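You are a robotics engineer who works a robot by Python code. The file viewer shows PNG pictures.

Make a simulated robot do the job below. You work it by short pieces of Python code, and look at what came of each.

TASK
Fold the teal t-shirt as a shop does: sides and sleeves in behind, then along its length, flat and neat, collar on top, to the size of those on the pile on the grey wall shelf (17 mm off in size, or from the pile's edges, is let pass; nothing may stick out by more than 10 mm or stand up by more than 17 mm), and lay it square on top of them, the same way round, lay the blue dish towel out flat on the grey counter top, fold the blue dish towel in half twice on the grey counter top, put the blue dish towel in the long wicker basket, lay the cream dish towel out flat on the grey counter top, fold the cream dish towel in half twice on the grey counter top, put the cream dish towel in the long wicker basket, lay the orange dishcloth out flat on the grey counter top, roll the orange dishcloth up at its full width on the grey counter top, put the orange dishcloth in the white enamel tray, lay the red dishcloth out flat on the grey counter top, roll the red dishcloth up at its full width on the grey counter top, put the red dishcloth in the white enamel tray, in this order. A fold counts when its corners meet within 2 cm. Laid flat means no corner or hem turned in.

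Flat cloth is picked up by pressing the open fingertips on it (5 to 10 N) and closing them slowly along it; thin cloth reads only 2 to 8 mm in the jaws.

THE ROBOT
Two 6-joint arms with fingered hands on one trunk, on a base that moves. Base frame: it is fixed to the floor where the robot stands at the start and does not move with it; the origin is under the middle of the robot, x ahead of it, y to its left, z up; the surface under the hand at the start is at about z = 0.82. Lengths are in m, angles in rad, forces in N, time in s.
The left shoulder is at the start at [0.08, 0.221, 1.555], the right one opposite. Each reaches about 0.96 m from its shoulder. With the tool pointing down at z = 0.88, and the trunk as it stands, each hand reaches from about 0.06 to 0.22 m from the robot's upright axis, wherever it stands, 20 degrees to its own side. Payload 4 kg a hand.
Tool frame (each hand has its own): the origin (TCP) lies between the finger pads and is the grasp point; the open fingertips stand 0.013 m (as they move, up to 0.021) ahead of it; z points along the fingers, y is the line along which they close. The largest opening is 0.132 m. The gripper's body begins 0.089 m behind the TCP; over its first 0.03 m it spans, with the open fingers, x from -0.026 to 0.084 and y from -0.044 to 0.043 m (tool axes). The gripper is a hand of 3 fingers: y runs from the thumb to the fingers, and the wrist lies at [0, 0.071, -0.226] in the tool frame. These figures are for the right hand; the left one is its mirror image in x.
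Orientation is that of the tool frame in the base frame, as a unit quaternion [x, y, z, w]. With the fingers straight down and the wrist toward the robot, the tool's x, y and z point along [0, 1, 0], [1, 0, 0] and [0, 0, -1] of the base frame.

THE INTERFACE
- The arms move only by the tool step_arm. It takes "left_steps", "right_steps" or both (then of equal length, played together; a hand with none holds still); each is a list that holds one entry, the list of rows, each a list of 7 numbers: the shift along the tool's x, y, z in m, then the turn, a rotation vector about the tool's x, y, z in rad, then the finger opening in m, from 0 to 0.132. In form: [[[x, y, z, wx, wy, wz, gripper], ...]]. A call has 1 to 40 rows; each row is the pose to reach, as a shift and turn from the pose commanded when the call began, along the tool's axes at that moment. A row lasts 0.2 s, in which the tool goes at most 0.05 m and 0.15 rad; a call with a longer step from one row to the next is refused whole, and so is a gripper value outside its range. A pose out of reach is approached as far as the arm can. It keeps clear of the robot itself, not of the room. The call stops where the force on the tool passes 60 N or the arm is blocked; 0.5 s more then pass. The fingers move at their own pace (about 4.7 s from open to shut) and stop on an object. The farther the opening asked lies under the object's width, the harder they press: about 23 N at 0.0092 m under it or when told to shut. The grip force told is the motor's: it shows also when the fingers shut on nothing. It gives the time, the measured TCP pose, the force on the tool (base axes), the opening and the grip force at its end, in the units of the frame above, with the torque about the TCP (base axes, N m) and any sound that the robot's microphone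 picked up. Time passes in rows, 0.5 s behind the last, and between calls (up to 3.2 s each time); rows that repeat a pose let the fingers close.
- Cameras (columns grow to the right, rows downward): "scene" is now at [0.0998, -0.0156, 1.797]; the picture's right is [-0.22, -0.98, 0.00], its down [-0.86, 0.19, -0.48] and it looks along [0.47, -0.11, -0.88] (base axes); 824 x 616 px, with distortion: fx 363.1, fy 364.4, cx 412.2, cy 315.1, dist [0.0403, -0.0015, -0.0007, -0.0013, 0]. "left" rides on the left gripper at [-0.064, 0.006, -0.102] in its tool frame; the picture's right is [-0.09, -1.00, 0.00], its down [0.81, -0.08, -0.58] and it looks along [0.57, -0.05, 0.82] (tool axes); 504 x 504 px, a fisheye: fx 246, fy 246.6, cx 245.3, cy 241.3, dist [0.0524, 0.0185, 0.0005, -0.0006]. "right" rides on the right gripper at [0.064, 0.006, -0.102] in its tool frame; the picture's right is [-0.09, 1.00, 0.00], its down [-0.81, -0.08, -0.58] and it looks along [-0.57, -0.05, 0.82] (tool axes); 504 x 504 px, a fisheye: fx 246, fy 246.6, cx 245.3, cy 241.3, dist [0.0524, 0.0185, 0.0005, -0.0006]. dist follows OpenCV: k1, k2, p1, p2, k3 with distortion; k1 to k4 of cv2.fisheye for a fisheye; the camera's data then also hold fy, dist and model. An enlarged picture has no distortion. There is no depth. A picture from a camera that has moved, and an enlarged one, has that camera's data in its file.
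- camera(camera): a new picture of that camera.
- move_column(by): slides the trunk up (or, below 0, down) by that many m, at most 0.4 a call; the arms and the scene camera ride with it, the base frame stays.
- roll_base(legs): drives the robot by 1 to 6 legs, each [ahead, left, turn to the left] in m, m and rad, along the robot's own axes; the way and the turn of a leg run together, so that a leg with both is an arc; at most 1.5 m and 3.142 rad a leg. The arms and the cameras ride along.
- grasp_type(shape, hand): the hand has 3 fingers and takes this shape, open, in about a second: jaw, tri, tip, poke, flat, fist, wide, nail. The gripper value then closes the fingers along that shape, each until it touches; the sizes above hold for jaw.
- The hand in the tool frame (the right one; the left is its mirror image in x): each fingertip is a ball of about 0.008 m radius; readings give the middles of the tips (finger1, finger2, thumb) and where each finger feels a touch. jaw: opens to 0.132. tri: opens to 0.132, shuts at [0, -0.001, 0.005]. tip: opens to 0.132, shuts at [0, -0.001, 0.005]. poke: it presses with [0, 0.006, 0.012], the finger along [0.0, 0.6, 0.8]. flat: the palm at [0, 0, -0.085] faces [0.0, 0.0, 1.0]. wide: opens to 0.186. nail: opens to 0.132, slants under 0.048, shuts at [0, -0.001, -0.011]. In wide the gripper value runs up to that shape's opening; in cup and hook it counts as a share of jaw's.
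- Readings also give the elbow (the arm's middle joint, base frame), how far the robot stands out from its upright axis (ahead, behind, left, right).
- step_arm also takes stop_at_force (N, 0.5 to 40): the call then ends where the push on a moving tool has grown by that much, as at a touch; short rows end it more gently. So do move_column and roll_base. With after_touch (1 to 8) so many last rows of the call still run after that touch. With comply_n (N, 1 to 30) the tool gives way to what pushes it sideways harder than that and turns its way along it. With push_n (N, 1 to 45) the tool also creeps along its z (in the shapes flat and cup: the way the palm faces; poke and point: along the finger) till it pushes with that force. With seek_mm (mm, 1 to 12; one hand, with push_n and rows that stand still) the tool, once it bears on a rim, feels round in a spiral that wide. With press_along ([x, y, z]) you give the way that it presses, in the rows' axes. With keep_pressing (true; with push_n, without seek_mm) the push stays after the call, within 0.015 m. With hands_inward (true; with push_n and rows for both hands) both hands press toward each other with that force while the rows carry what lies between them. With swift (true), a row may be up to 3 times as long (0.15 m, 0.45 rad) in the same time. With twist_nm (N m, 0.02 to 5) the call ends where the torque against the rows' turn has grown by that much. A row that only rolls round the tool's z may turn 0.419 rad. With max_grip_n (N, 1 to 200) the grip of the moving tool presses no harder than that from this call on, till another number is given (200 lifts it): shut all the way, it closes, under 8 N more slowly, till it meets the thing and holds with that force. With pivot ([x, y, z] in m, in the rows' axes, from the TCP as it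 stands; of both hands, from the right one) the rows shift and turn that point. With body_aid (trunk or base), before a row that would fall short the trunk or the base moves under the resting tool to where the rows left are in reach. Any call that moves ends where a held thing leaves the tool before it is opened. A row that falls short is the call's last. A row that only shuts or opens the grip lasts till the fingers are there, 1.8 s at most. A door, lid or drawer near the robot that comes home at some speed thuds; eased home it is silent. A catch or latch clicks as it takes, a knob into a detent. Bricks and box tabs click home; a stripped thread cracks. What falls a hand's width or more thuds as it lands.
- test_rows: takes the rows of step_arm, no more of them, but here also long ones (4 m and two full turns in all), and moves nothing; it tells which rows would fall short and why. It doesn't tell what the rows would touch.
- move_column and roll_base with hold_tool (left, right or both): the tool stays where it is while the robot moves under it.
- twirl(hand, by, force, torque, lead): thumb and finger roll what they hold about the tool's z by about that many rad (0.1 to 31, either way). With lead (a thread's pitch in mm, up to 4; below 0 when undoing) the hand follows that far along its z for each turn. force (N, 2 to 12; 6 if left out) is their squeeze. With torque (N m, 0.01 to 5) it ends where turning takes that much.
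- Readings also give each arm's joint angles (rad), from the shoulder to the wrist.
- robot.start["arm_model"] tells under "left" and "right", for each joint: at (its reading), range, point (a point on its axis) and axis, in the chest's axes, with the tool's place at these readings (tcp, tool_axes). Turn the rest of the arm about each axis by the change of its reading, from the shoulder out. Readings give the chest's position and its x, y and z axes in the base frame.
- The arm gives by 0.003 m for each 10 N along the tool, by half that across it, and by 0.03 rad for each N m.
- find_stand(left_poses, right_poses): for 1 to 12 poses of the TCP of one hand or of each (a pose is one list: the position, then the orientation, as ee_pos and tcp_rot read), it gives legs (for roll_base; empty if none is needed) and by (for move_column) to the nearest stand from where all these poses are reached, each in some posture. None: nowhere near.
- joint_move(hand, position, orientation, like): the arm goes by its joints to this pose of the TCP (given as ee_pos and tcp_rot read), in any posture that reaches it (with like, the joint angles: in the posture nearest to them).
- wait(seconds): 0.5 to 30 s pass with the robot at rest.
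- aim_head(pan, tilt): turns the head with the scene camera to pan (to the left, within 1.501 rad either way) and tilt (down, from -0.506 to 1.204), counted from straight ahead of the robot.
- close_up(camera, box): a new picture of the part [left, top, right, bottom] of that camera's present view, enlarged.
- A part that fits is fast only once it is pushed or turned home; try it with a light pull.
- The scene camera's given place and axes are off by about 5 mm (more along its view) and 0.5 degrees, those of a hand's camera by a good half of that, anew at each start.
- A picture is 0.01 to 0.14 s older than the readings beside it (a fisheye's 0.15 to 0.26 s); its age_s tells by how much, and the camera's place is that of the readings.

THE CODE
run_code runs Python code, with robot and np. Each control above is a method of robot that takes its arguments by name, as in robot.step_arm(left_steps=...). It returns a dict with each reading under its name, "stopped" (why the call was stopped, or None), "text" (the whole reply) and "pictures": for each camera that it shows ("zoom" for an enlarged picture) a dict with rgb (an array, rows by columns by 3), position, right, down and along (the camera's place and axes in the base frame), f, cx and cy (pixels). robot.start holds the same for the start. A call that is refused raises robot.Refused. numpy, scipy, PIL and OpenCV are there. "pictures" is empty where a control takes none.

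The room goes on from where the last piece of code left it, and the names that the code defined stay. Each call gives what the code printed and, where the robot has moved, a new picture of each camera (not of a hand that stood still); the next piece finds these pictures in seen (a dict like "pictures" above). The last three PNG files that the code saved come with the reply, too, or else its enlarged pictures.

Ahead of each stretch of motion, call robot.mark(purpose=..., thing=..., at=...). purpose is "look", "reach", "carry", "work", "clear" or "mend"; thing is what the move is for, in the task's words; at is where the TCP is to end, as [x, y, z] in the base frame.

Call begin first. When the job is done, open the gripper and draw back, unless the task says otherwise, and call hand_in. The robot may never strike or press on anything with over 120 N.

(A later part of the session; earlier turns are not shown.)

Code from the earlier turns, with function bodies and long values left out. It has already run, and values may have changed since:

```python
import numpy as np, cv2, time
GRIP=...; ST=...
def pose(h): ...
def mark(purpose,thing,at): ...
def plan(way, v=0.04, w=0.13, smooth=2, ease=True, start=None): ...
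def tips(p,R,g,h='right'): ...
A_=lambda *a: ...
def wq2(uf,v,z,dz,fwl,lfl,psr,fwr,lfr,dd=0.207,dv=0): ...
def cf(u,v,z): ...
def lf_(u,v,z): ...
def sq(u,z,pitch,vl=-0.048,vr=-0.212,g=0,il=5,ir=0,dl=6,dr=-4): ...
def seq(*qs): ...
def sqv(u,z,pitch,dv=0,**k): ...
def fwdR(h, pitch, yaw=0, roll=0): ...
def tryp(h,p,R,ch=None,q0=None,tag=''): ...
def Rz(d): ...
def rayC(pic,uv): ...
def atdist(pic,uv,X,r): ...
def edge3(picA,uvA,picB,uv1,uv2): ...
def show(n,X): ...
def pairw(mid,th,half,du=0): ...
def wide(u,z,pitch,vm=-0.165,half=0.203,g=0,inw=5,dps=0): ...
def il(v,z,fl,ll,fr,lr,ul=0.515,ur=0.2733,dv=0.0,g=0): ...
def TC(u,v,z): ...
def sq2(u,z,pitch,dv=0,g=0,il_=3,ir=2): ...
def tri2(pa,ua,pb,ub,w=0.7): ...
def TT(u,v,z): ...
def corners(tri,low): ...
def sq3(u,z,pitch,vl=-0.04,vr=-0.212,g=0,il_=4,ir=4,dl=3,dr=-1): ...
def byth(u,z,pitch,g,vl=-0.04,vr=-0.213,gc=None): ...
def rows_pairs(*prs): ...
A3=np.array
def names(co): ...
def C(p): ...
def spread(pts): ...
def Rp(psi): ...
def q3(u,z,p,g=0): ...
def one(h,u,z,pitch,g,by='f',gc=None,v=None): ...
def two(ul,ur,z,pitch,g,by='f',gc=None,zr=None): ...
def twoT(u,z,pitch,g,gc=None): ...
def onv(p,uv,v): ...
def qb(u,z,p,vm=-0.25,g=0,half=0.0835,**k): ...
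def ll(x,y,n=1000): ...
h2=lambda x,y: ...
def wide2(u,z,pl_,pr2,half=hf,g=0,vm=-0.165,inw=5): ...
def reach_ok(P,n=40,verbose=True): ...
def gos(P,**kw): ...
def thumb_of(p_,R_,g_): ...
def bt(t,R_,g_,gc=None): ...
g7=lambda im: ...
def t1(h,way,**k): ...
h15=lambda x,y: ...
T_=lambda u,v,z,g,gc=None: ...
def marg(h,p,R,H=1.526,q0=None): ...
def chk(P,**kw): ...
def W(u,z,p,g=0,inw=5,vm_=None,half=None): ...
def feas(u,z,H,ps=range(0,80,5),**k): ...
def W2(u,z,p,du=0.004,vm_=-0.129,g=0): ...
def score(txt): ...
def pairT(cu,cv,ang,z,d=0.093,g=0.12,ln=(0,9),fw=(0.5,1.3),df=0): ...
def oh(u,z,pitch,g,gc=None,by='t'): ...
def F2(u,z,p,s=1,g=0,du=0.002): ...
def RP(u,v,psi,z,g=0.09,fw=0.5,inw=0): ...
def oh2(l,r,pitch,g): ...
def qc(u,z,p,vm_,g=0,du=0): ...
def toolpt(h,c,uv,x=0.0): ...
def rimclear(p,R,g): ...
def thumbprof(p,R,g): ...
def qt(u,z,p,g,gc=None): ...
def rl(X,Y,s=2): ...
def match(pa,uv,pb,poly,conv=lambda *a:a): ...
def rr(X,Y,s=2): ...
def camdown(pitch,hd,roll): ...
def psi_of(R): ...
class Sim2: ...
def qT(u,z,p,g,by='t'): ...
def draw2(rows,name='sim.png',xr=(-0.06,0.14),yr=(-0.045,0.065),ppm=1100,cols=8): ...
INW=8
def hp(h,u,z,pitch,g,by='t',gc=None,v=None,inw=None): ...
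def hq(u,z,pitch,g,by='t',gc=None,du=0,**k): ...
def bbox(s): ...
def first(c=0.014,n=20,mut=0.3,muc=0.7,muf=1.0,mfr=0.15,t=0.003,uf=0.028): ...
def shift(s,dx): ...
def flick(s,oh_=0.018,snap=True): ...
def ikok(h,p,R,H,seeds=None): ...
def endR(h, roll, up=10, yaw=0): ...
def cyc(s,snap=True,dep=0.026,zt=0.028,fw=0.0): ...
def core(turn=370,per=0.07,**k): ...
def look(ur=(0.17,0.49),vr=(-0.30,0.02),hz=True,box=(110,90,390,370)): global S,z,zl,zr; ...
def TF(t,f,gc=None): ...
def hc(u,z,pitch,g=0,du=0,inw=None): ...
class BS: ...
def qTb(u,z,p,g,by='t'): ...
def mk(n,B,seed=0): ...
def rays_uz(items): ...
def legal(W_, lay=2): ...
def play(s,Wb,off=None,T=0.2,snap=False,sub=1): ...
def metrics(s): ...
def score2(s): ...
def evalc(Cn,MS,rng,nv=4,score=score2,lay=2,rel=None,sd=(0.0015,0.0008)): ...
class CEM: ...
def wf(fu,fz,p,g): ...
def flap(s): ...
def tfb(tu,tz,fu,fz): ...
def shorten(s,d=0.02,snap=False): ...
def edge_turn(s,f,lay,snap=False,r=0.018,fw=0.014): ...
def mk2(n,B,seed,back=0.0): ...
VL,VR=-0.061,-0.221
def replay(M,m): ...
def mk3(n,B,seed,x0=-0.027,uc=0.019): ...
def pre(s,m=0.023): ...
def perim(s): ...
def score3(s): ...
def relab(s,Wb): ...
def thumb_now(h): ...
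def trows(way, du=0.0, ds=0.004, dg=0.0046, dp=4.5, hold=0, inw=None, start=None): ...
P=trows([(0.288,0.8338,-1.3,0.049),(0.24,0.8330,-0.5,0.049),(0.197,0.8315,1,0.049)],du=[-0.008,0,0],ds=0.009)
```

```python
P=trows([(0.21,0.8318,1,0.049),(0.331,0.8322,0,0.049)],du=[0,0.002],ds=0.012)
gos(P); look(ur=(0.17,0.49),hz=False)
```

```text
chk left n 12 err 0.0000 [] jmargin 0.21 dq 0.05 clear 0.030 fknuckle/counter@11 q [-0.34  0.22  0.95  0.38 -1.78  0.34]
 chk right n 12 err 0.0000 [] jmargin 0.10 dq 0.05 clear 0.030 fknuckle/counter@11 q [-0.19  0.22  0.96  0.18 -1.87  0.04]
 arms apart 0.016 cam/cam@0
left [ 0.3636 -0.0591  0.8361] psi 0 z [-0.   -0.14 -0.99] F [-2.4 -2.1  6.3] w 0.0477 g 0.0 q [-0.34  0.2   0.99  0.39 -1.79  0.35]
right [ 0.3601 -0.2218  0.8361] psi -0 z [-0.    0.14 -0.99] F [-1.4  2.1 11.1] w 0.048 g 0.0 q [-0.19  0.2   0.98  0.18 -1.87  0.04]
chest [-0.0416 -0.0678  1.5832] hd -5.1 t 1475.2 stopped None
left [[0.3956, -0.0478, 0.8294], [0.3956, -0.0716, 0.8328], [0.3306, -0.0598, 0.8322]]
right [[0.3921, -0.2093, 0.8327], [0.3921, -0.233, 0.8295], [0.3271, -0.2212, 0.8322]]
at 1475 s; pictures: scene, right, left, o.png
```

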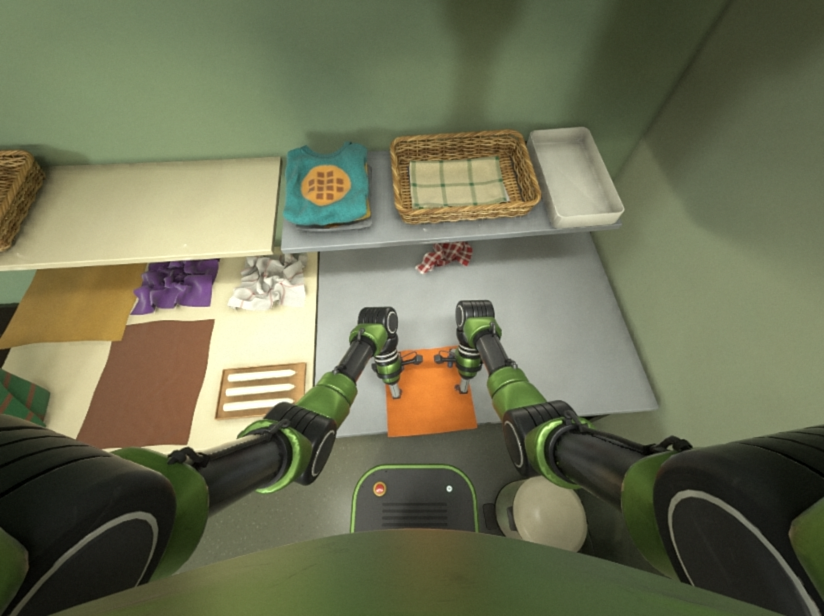

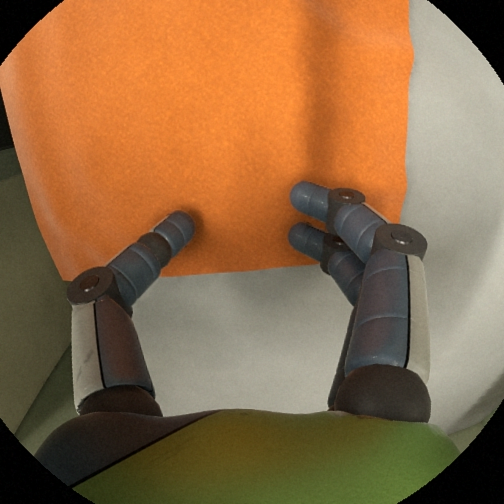

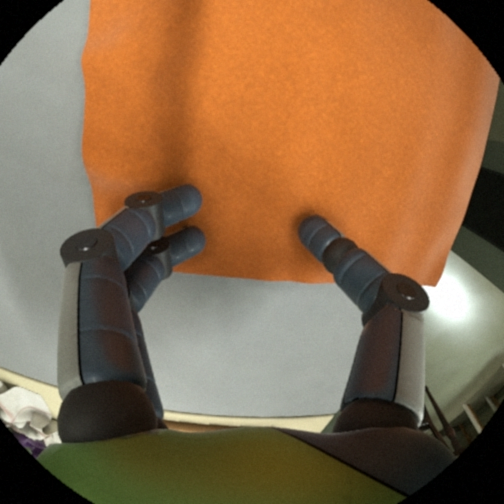

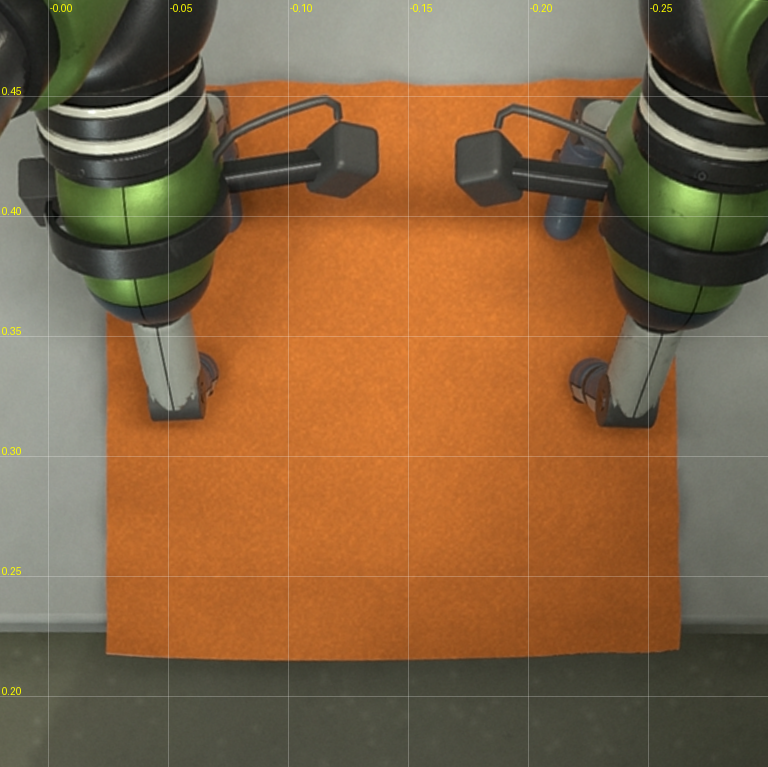

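```python
VL,VR=-0.060,-0.221
Q=[hq(0.385,0.846,2,0.049,'f'),hq(0.31,0.855,8,0.049,'f'),hq(0.255,0.853,18,0.049,'f'),hq(0.241,0.845,40,0.045,'f'),hq(0.2395,0.8365,58,0.036,'f')]
P=plan(seq(*Q),v=0.016,w=0.09,smooth=1)
print([np.round(tips(*x)[2][[0,2]],3).tolist() for x in P['right']])
mark('reach','orange dishcloth',tuple(P['right'][-1][0]))
gos(P); look()
```

```text
[[0.324, 0.837], [0.314, 0.844], [0.299, 0.845], [0.284, 0.846], [0.269, 0.846], [0.254, 0.847], [0.24, 0.845], [0.225, 0.842], [0.211, 0.838], [0.197, 0.835], [0.192, 0.829], [0.192, 0.823], [0.192, 0.816], [0.192, 0.81], [0.194, 0.805], [0.199, 0.801], [0.204, 0.797], [0.208, 0.794], [0.211, 0.792]]
 chk left n 19 err 0.0000 [] jmargin 0.19 dq 0.16 clear 0.037 fknuckle/counter@0 q [-1.4  -0.34  1.32 -0.39 -0.88  1.61]
 chk right n 19 err 0.0000 [] jmargin 0.10 dq 0.17 clear 0.037 tknuckle/counter@0 q [-0.74 -0.56  1.43 -0.18 -0.56  0.69]
 arms apart 0.017 cam/cam@3
left [ 0.2226 -0.0594  0.8154] psi 0 z [ 0.84 -0.14 -0.52] F [-0.5 -0.6  0.7] w 0.0376 g 0.2 q [-1.4  -0.34  1.31 -0.39 -0.88  1.63]
right [ 0.2226 -0.2218  0.8143] psi -1 z [ 0.84  0.15 -0.53] F [-1.2  1.3 -0.6] w 0.0362 g 0.0 q [-0.73 -0.56  1.42 -0.16 -0.55  0.65]
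chest [-0.0419 -0.0681  1.5831] hd -5.1 t 1480.2 stopped None
left [[0.242, -0.0482, 0.8339], [0.2391, -0.0719, 0.8358], [0.2116, -0.06, 0.7904]]
right [[0.2393, -0.2094, 0.8346], [0.2421, -0.2331, 0.8326], [0.2115, -0.221, 0.7894]]
at 1480 s; pictures: scene, right, left, o.png, h.png
```

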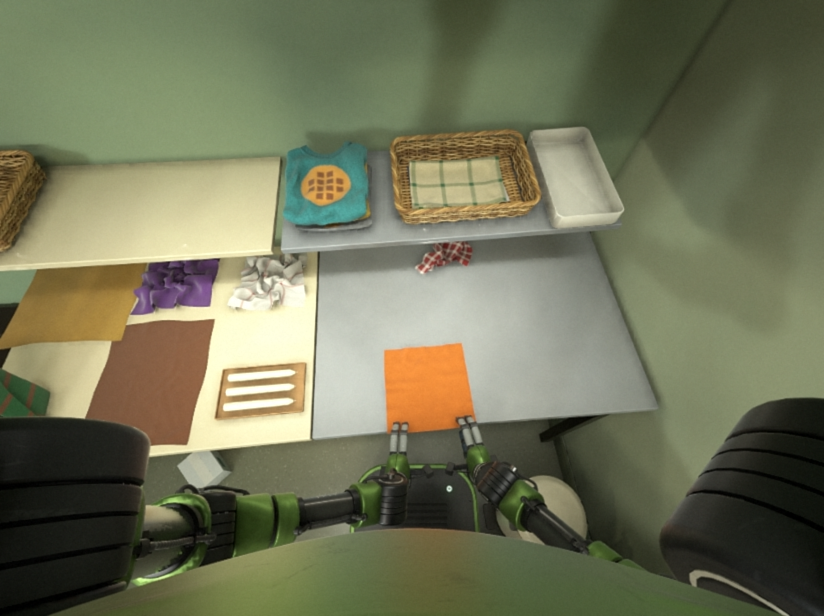

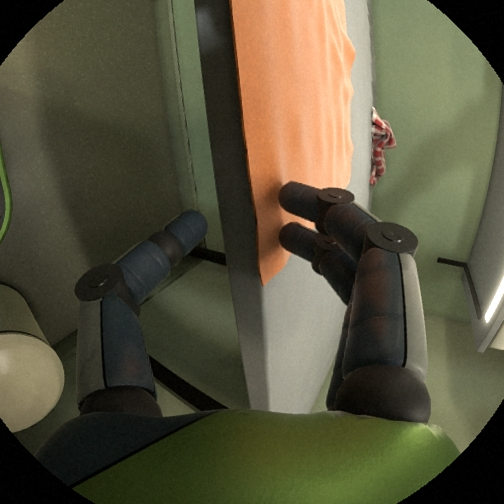

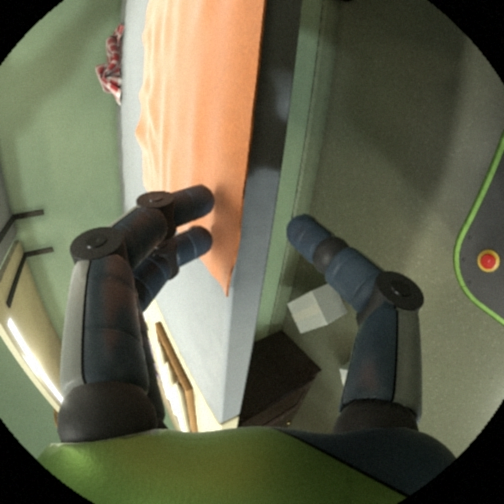

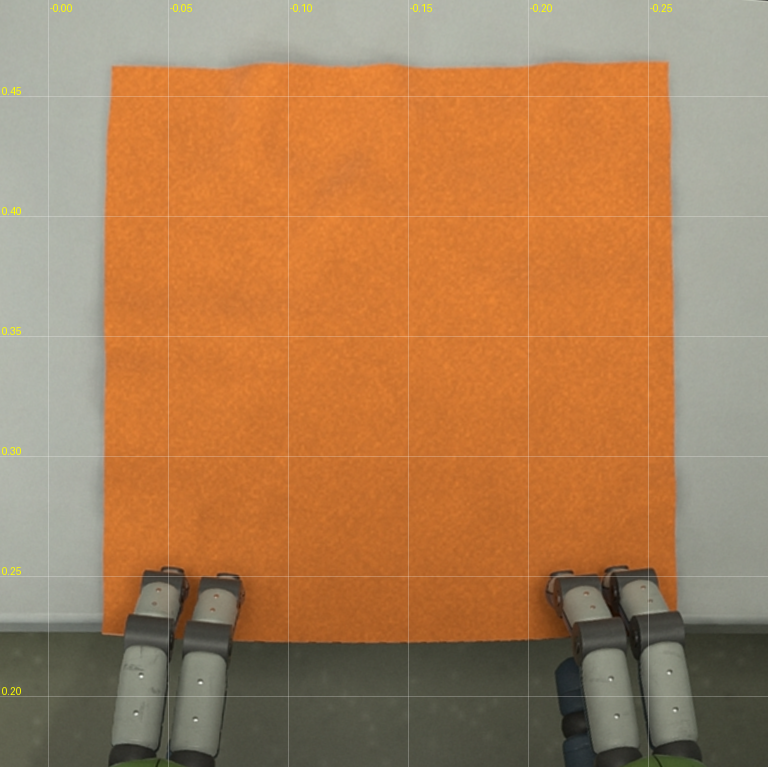

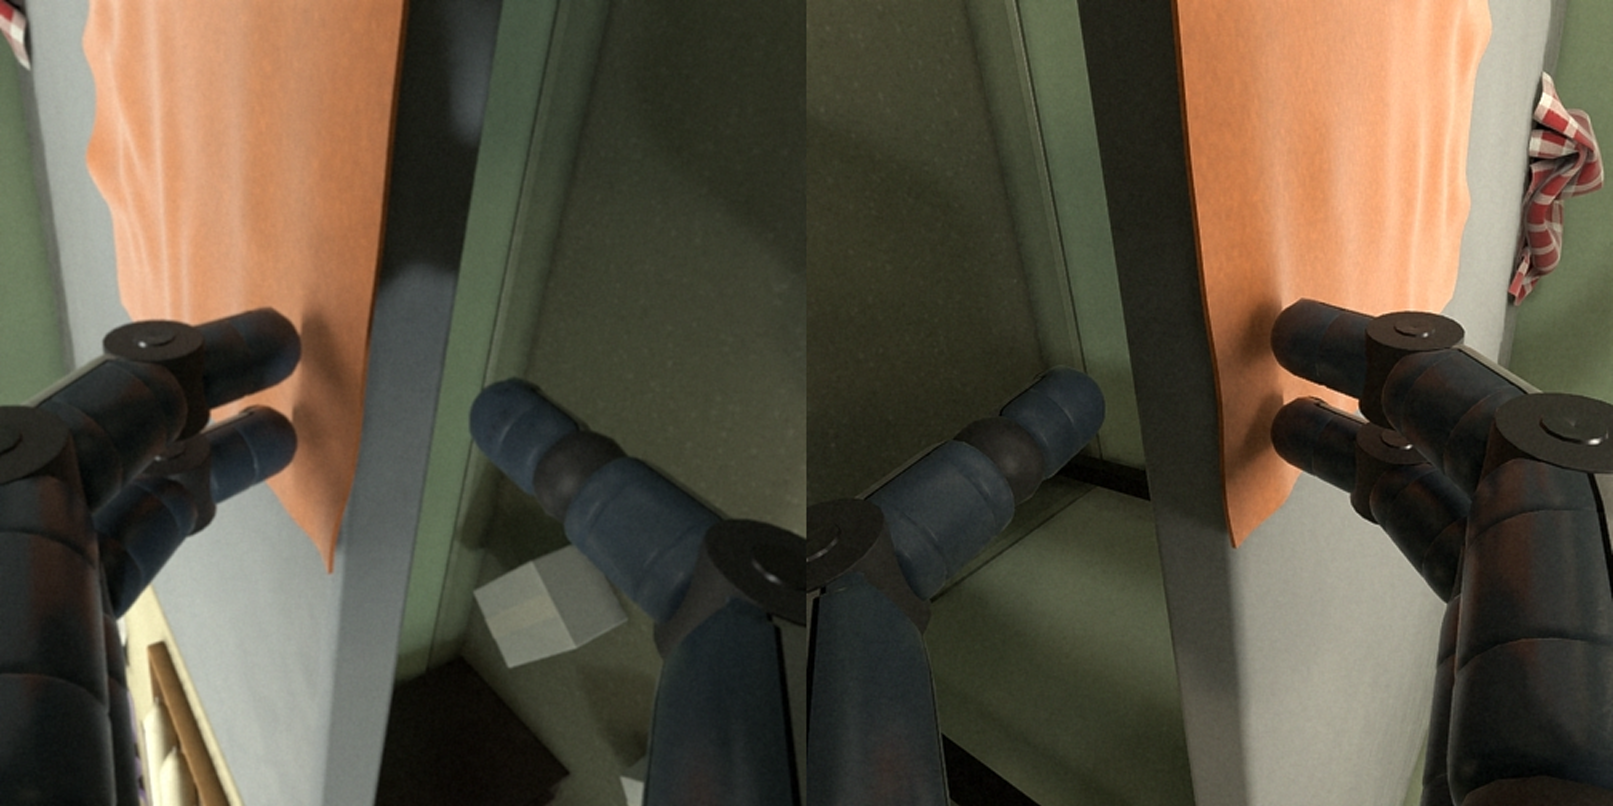

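```python
def tfw(t,f,g=None):
    d=A3(f)-A3(t); return (t[0],t[1],np.degrees(np.arctan2(d[1],d[0])),max(np.hypot(*d)-0.017,0) if g is None else g)
P=trows([tfw((0.2165,0.789),(0.247,0.8335)),tfw((0.2165,0.785),(0.247,0.8295)),tfw((0.2150,0.786),(0.240,0.8295)),tfw((0.2170,0.793),(0.2355,0.8293)),tfw((0.2185,0.802),(0.2325,0.8288)),tfw((0.2185,0.813),(0.2305,0.8308)),tfw((0.2195,0.8215),(0.2305,0.8345),0)],hold=2)
print([round(float(x[2]),3) for x in P['left']])
gos(P); look()
```

```text
[0.036, 0.036, 0.036, 0.036, 0.036, 0.03, 0.027, 0.024, 0.02, 0.017, 0.013, 0.013, 0.007, 0.007, 0.003, 0.003, 0.0, 0.0, 0.0]
 chk left n 19 err 0.0000 [] jmargin 0.39 dq 0.09 clear 0.038 tknuckle/counter@10 q [-1.24 -0.39  1.47 -0.16 -0.95  1.32]
 chk right n 19 err 0.0001 [] jmargin 0.57 dq 0.17 clear 0.038 tknuckle/counter@10 q [-0.56 -0.58  1.57  0.03 -0.8   0.35]
 arms apart 0.017 cam/cam@10
left [ 0.2231 -0.0595  0.8308] psi 0 z [ 0.76 -0.14 -0.64] F [-0.4 -1.3  0.2] w 0.0029 g 9.1 q [-1.25 -0.39  1.48 -0.17 -0.95  1.33]
right [ 0.222  -0.2211  0.8313] psi 0 z [ 0.76  0.14 -0.64] F [-1.3  1.6 -0.9] w 0.0035 g 9.3 q [-0.59 -0.58  1.57  0.02 -0.79  0.4 ]
chest [-0.0419 -0.068   1.5831] hd -5.1 t 1484.9 stopped None
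left [[0.2334, -0.0483, 0.8326], [0.2308, -0.0721, 0.8348], [0.2203, -0.0601, 0.8214]]
right [[0.2296, -0.2085, 0.8353], [0.2322, -0.2322, 0.8332], [0.2192, -0.2205, 0.8219]]
at 1485 s; pictures: scene, right, left, o.png, h.png
```

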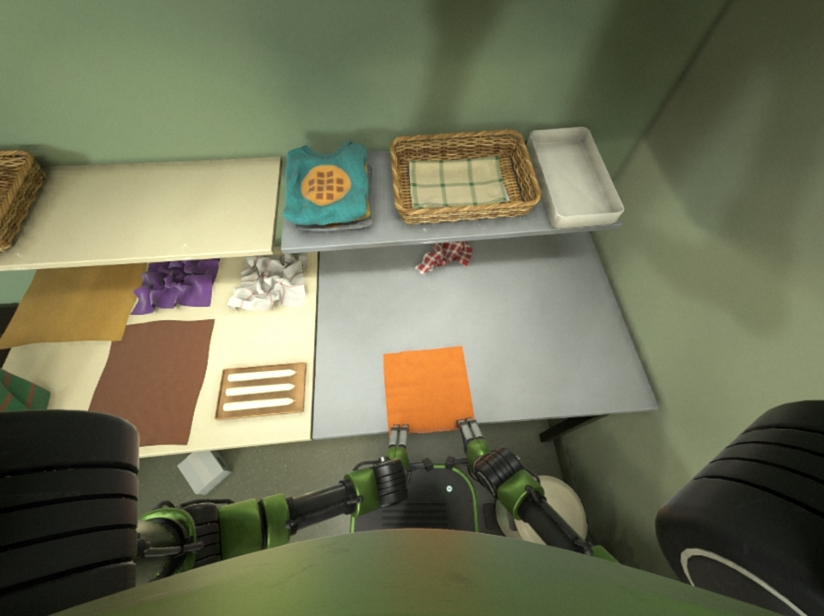

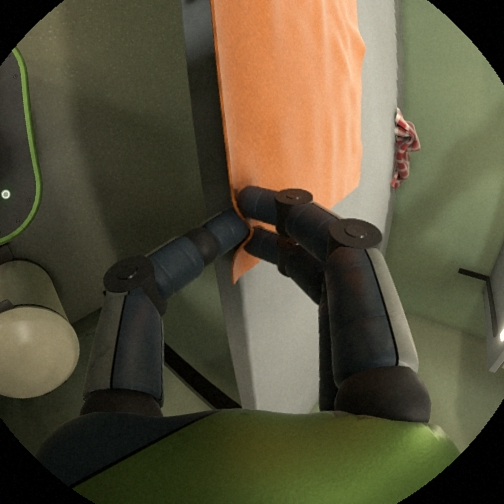

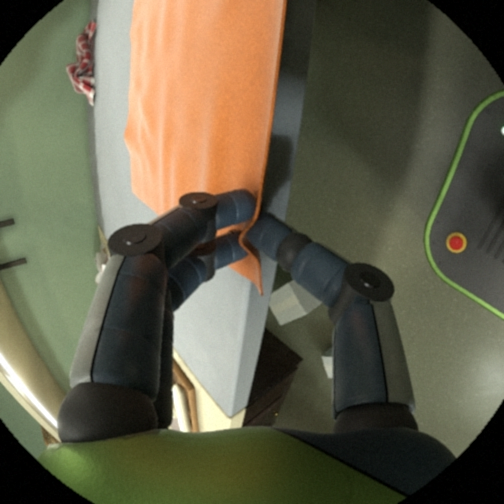

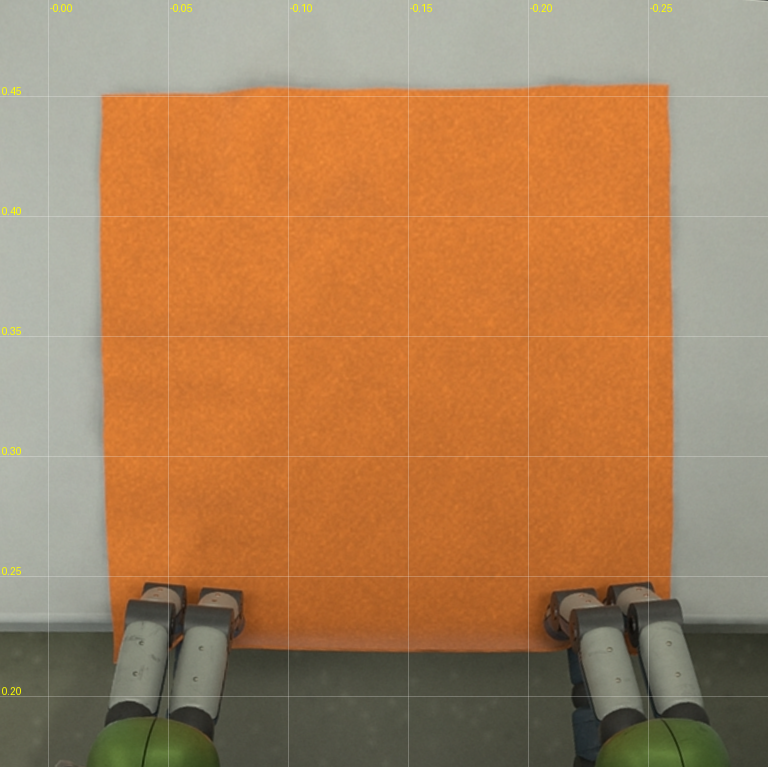

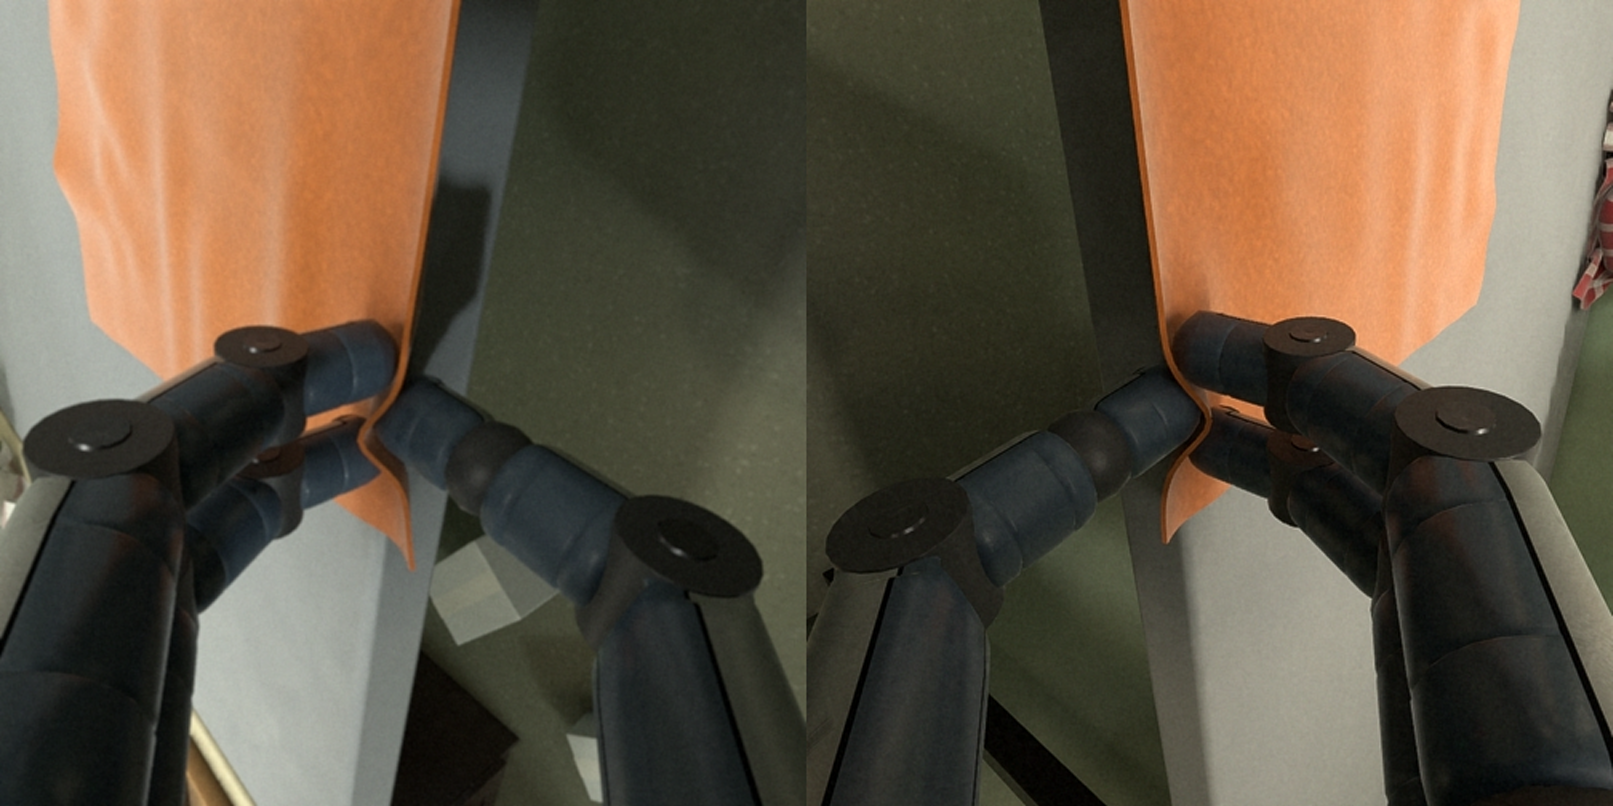

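```python
VL,VR=-0.060,-0.2205
P=trows([(0.2215,0.832,39,0),(0.229,0.841,24,0),(0.243,0.843,9,0),(0.2555,0.8365,1,0)],ds=0.005,dp=5.5)
mark('work','orange dishcloth',tuple(P['right'][-1][0]))
gos(P); look()
```

```text
chk left n 12 err 0.0000 [] jmargin 0.22 dq 0.13 clear 0.036 fknuckle/counter@11 q [-0.47 -0.07  1.32  0.45 -1.79  0.49]
 chk right n 12 err 0.0001 [] jmargin 0.09 dq 0.14 clear 0.036 fknuckle/counter@11 q [-0.22 -0.09  1.34  0.2  -1.92  0.08]
 arms apart 0.016 cam/cam@11
left [ 0.2642 -0.0597  0.8399] psi -0 z [ 0.02 -0.13 -0.99] F [-0.3 -2.1  0.1] w 0.0029 g 8.5 q [-0.48 -0.07  1.33  0.45 -1.79  0.49]
right [ 0.2651 -0.2211  0.84  ] psi -0 z [ 0.02  0.14 -0.99] F [1.4 2.2 1. ] w 0.0034 g 9.2 q [-0.22 -0.09  1.35  0.2  -1.92  0.09]
chest [-0.0407 -0.0681  1.5831] hd -5.1 t 1488.1 stopped None
left [[0.2723, -0.0485, 0.8335], [0.2722, -0.0723, 0.8367], [0.2552, -0.0603, 0.8358]]
right [[0.2732, -0.2085, 0.8368], [0.2733, -0.2323, 0.8335], [0.2562, -0.2205, 0.8359]]
at 1489 s; pictures: scene, right, left, o.png, h.png
```

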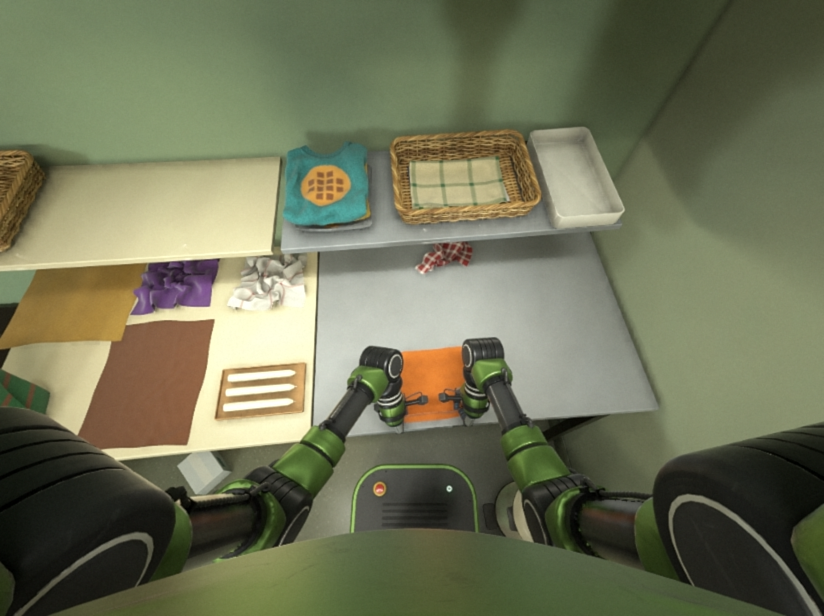

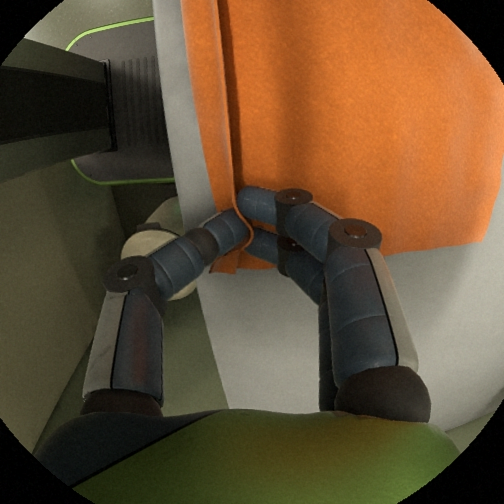

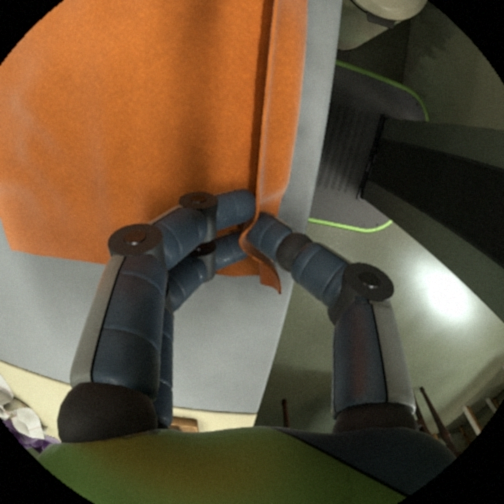

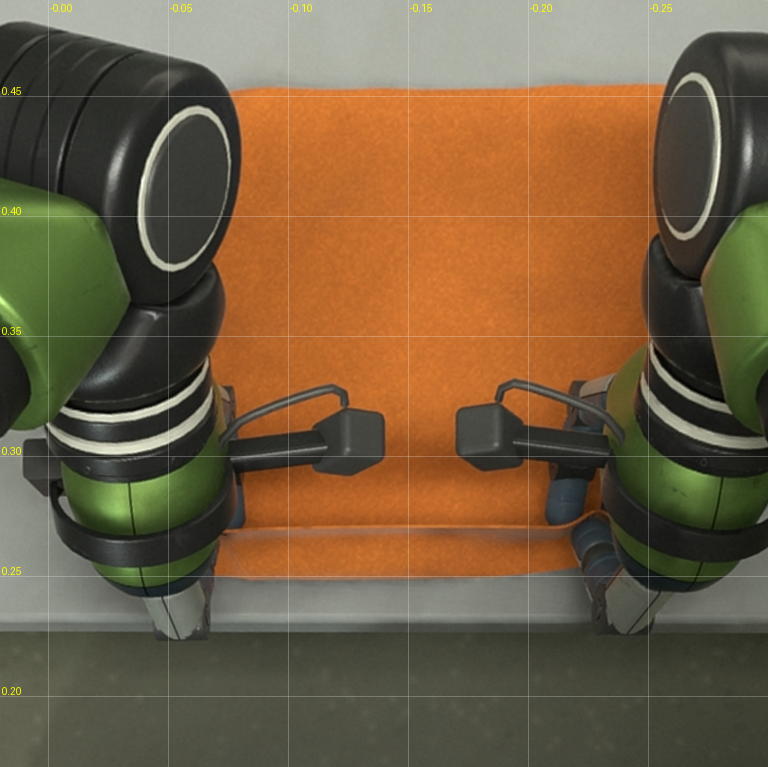

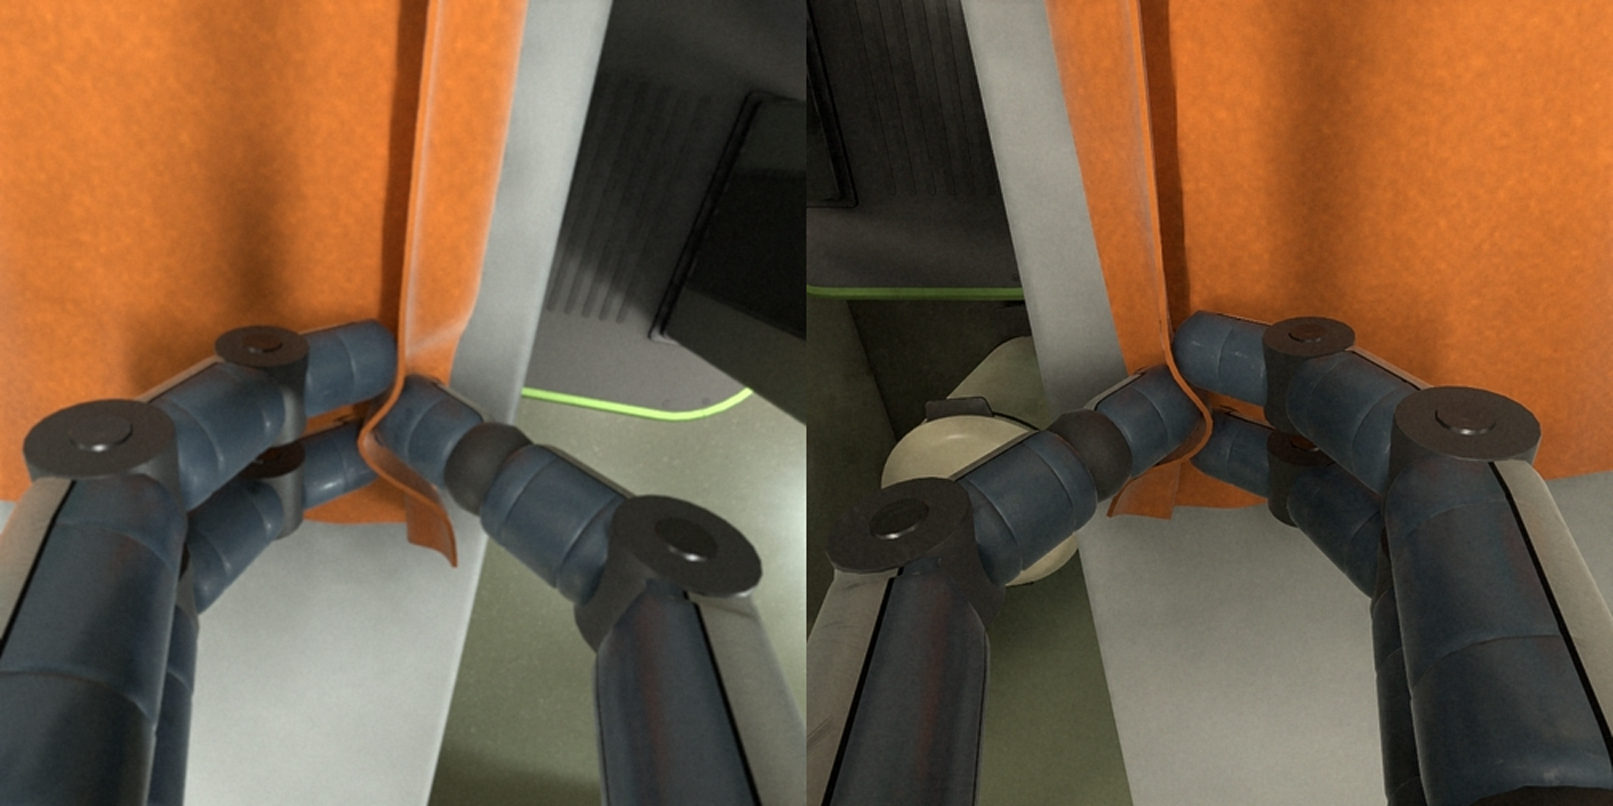

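```python
P=trows([(0.256,0.8355,1,0.013),(0.2575,0.8325,3,0.026)],hold=1)
print([round(float(x[2]),3) for x in P['left']])
gos(P); look()
```

```text
[0.004, 0.009, 0.013, 0.017, 0.022, 0.026, 0.026]
 chk left n 7 err 0.0000 [] jmargin 0.22 dq 0.02 clear 0.030 tknuckle/counter@5 q [-0.46 -0.05  1.3   0.43 -1.76  0.47]
 chk right n 7 err 0.0000 [] jmargin 0.09 dq 0.02 clear 0.030 tknuckle/counter@5 q [-0.22 -0.07  1.32  0.19 -1.89  0.07]
 arms apart 0.016 cam/cam@0
left [ 0.2788 -0.0592  0.8383] psi 0 z [ 0.05 -0.14 -0.99] F [-0.2 -1.5 -0.5] w 0.0266 g 0.0 q [-0.46 -0.06  1.32  0.43 -1.76  0.47]
right [ 0.2796 -0.2216  0.8381] psi 0 z [ 0.05  0.14 -0.99] F [0.7 1.3 0.5] w 0.0267 g 0.1 q [-0.22 -0.08  1.34  0.19 -1.89  0.08]
chest [-0.0401 -0.0681  1.5831] hd -5.1 t 1493.8 stopped None
left [[0.3, -0.0479, 0.8327], [0.3, -0.0717, 0.8361], [0.257, -0.0599, 0.8333]]
right [[0.3008, -0.2091, 0.8358], [0.3009, -0.2328, 0.8326], [0.2578, -0.2211, 0.8331]]
at 1494 s; pictures: scene, right, left, o.png, h.png
```

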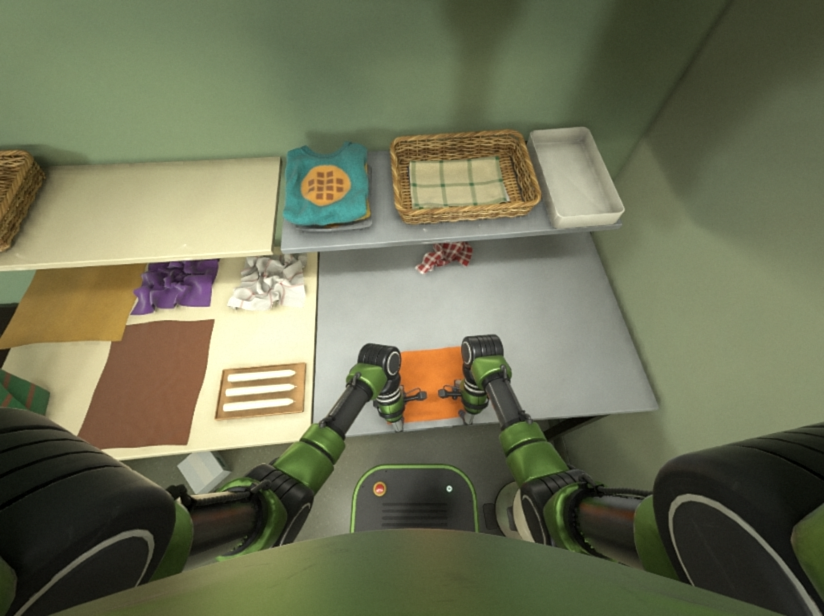

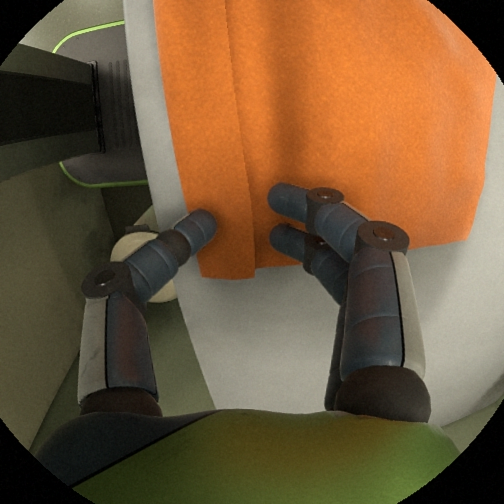

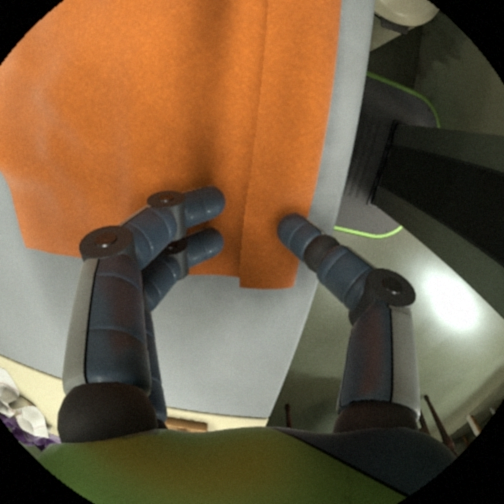

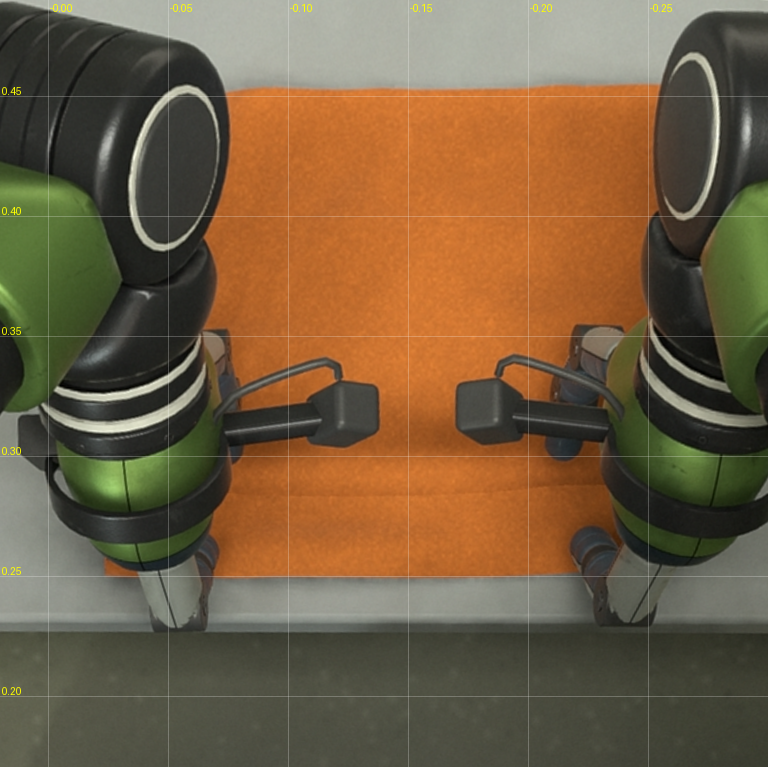

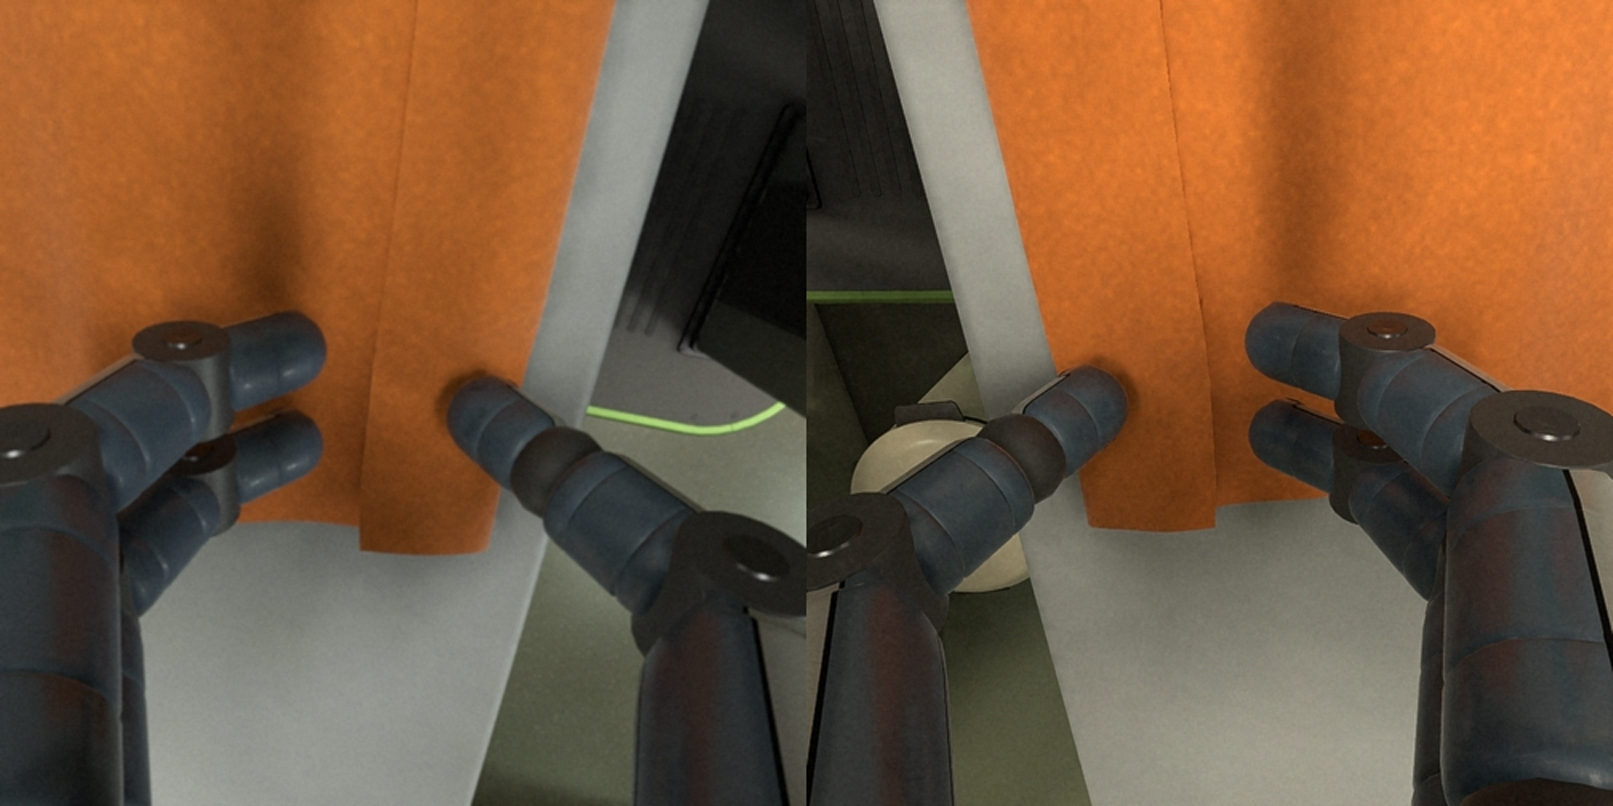

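```python
def fw_(fu,fz,p,g): 
    D=g+0.017; return (fu-D*np.cos(np.radians(p)),fz-D*np.sin(np.radians(p)),p,g)
P=trows([(0.254,0.840,2,0.026),fw_(0.274,0.841,2,0.034),fw_(0.2715,0.8308,1,0.036),fw_(0.256,0.8305,10,0.036),fw_(0.2435,0.8303,32,0.036),fw_(0.2385,0.8298,50,0.033),fw_(0.2375,0.8298,59,0.030)],du=-0.001,ds=0.006,dp=5.5)
print(len(P['left']),[np.round(tips(*x)[2][[0,2]],3).tolist() for x in P['right']])
gos(P); look()
```

```text
23 [[0.256, 0.837], [0.255, 0.84], [0.251, 0.84], [0.246, 0.84], [0.24, 0.84], [0.235, 0.84], [0.231, 0.839], [0.224, 0.839], [0.222, 0.835], [0.221, 0.83], [0.216, 0.827], [0.211, 0.824], [0.206, 0.821], [0.204, 0.817], [0.203, 0.812], [0.202, 0.807], [0.2, 0.803], [0.202, 0.8], [0.204, 0.797], [0.205, 0.794], [0.207, 0.791], [0.21, 0.789], [0.214, 0.79]]
 chk left n 23 err 0.0001 [] jmargin 0.21 dq 0.15 clear 0.029 fknuckle/counter@9 q [-1.42 -0.33  1.28 -0.42 -0.87  1.66]
 chk right n 23 err 0.0001 [] jmargin 0.09 dq 0.23 clear 0.029 fknuckle/counter@9 q [-0.77 -0.55  1.39 -0.23 -0.53  0.76]
 arms apart 0.016 cam/cam@10
left [ 0.221  -0.0599  0.8124] psi -0 z [ 0.85 -0.14 -0.51] F [-0.7 -0.4  1.9] w 0.0302 g 0.1 q [-1.44 -0.32  1.28 -0.43 -0.88  1.68]
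right [ 0.2225 -0.2206  0.8125] psi -0 z [ 0.85  0.14 -0.51] F [-1.1  1.1  0.8] w 0.0298 g 0.0 q [-0.8  -0.55  1.39 -0.26 -0.53  0.81]
chest [-0.0422 -0.0681  1.5832] hd -5.1 t 1499.9 stopped None
left [[0.2385, -0.0489, 0.8288], [0.2355, -0.0726, 0.8305], [0.2122, -0.0604, 0.7897]]
right [[0.2371, -0.2081, 0.8306], [0.24, -0.2318, 0.8289], [0.2137, -0.22, 0.7899]]
at 1500 s; pictures: scene, right, left, o.png, h.png
```

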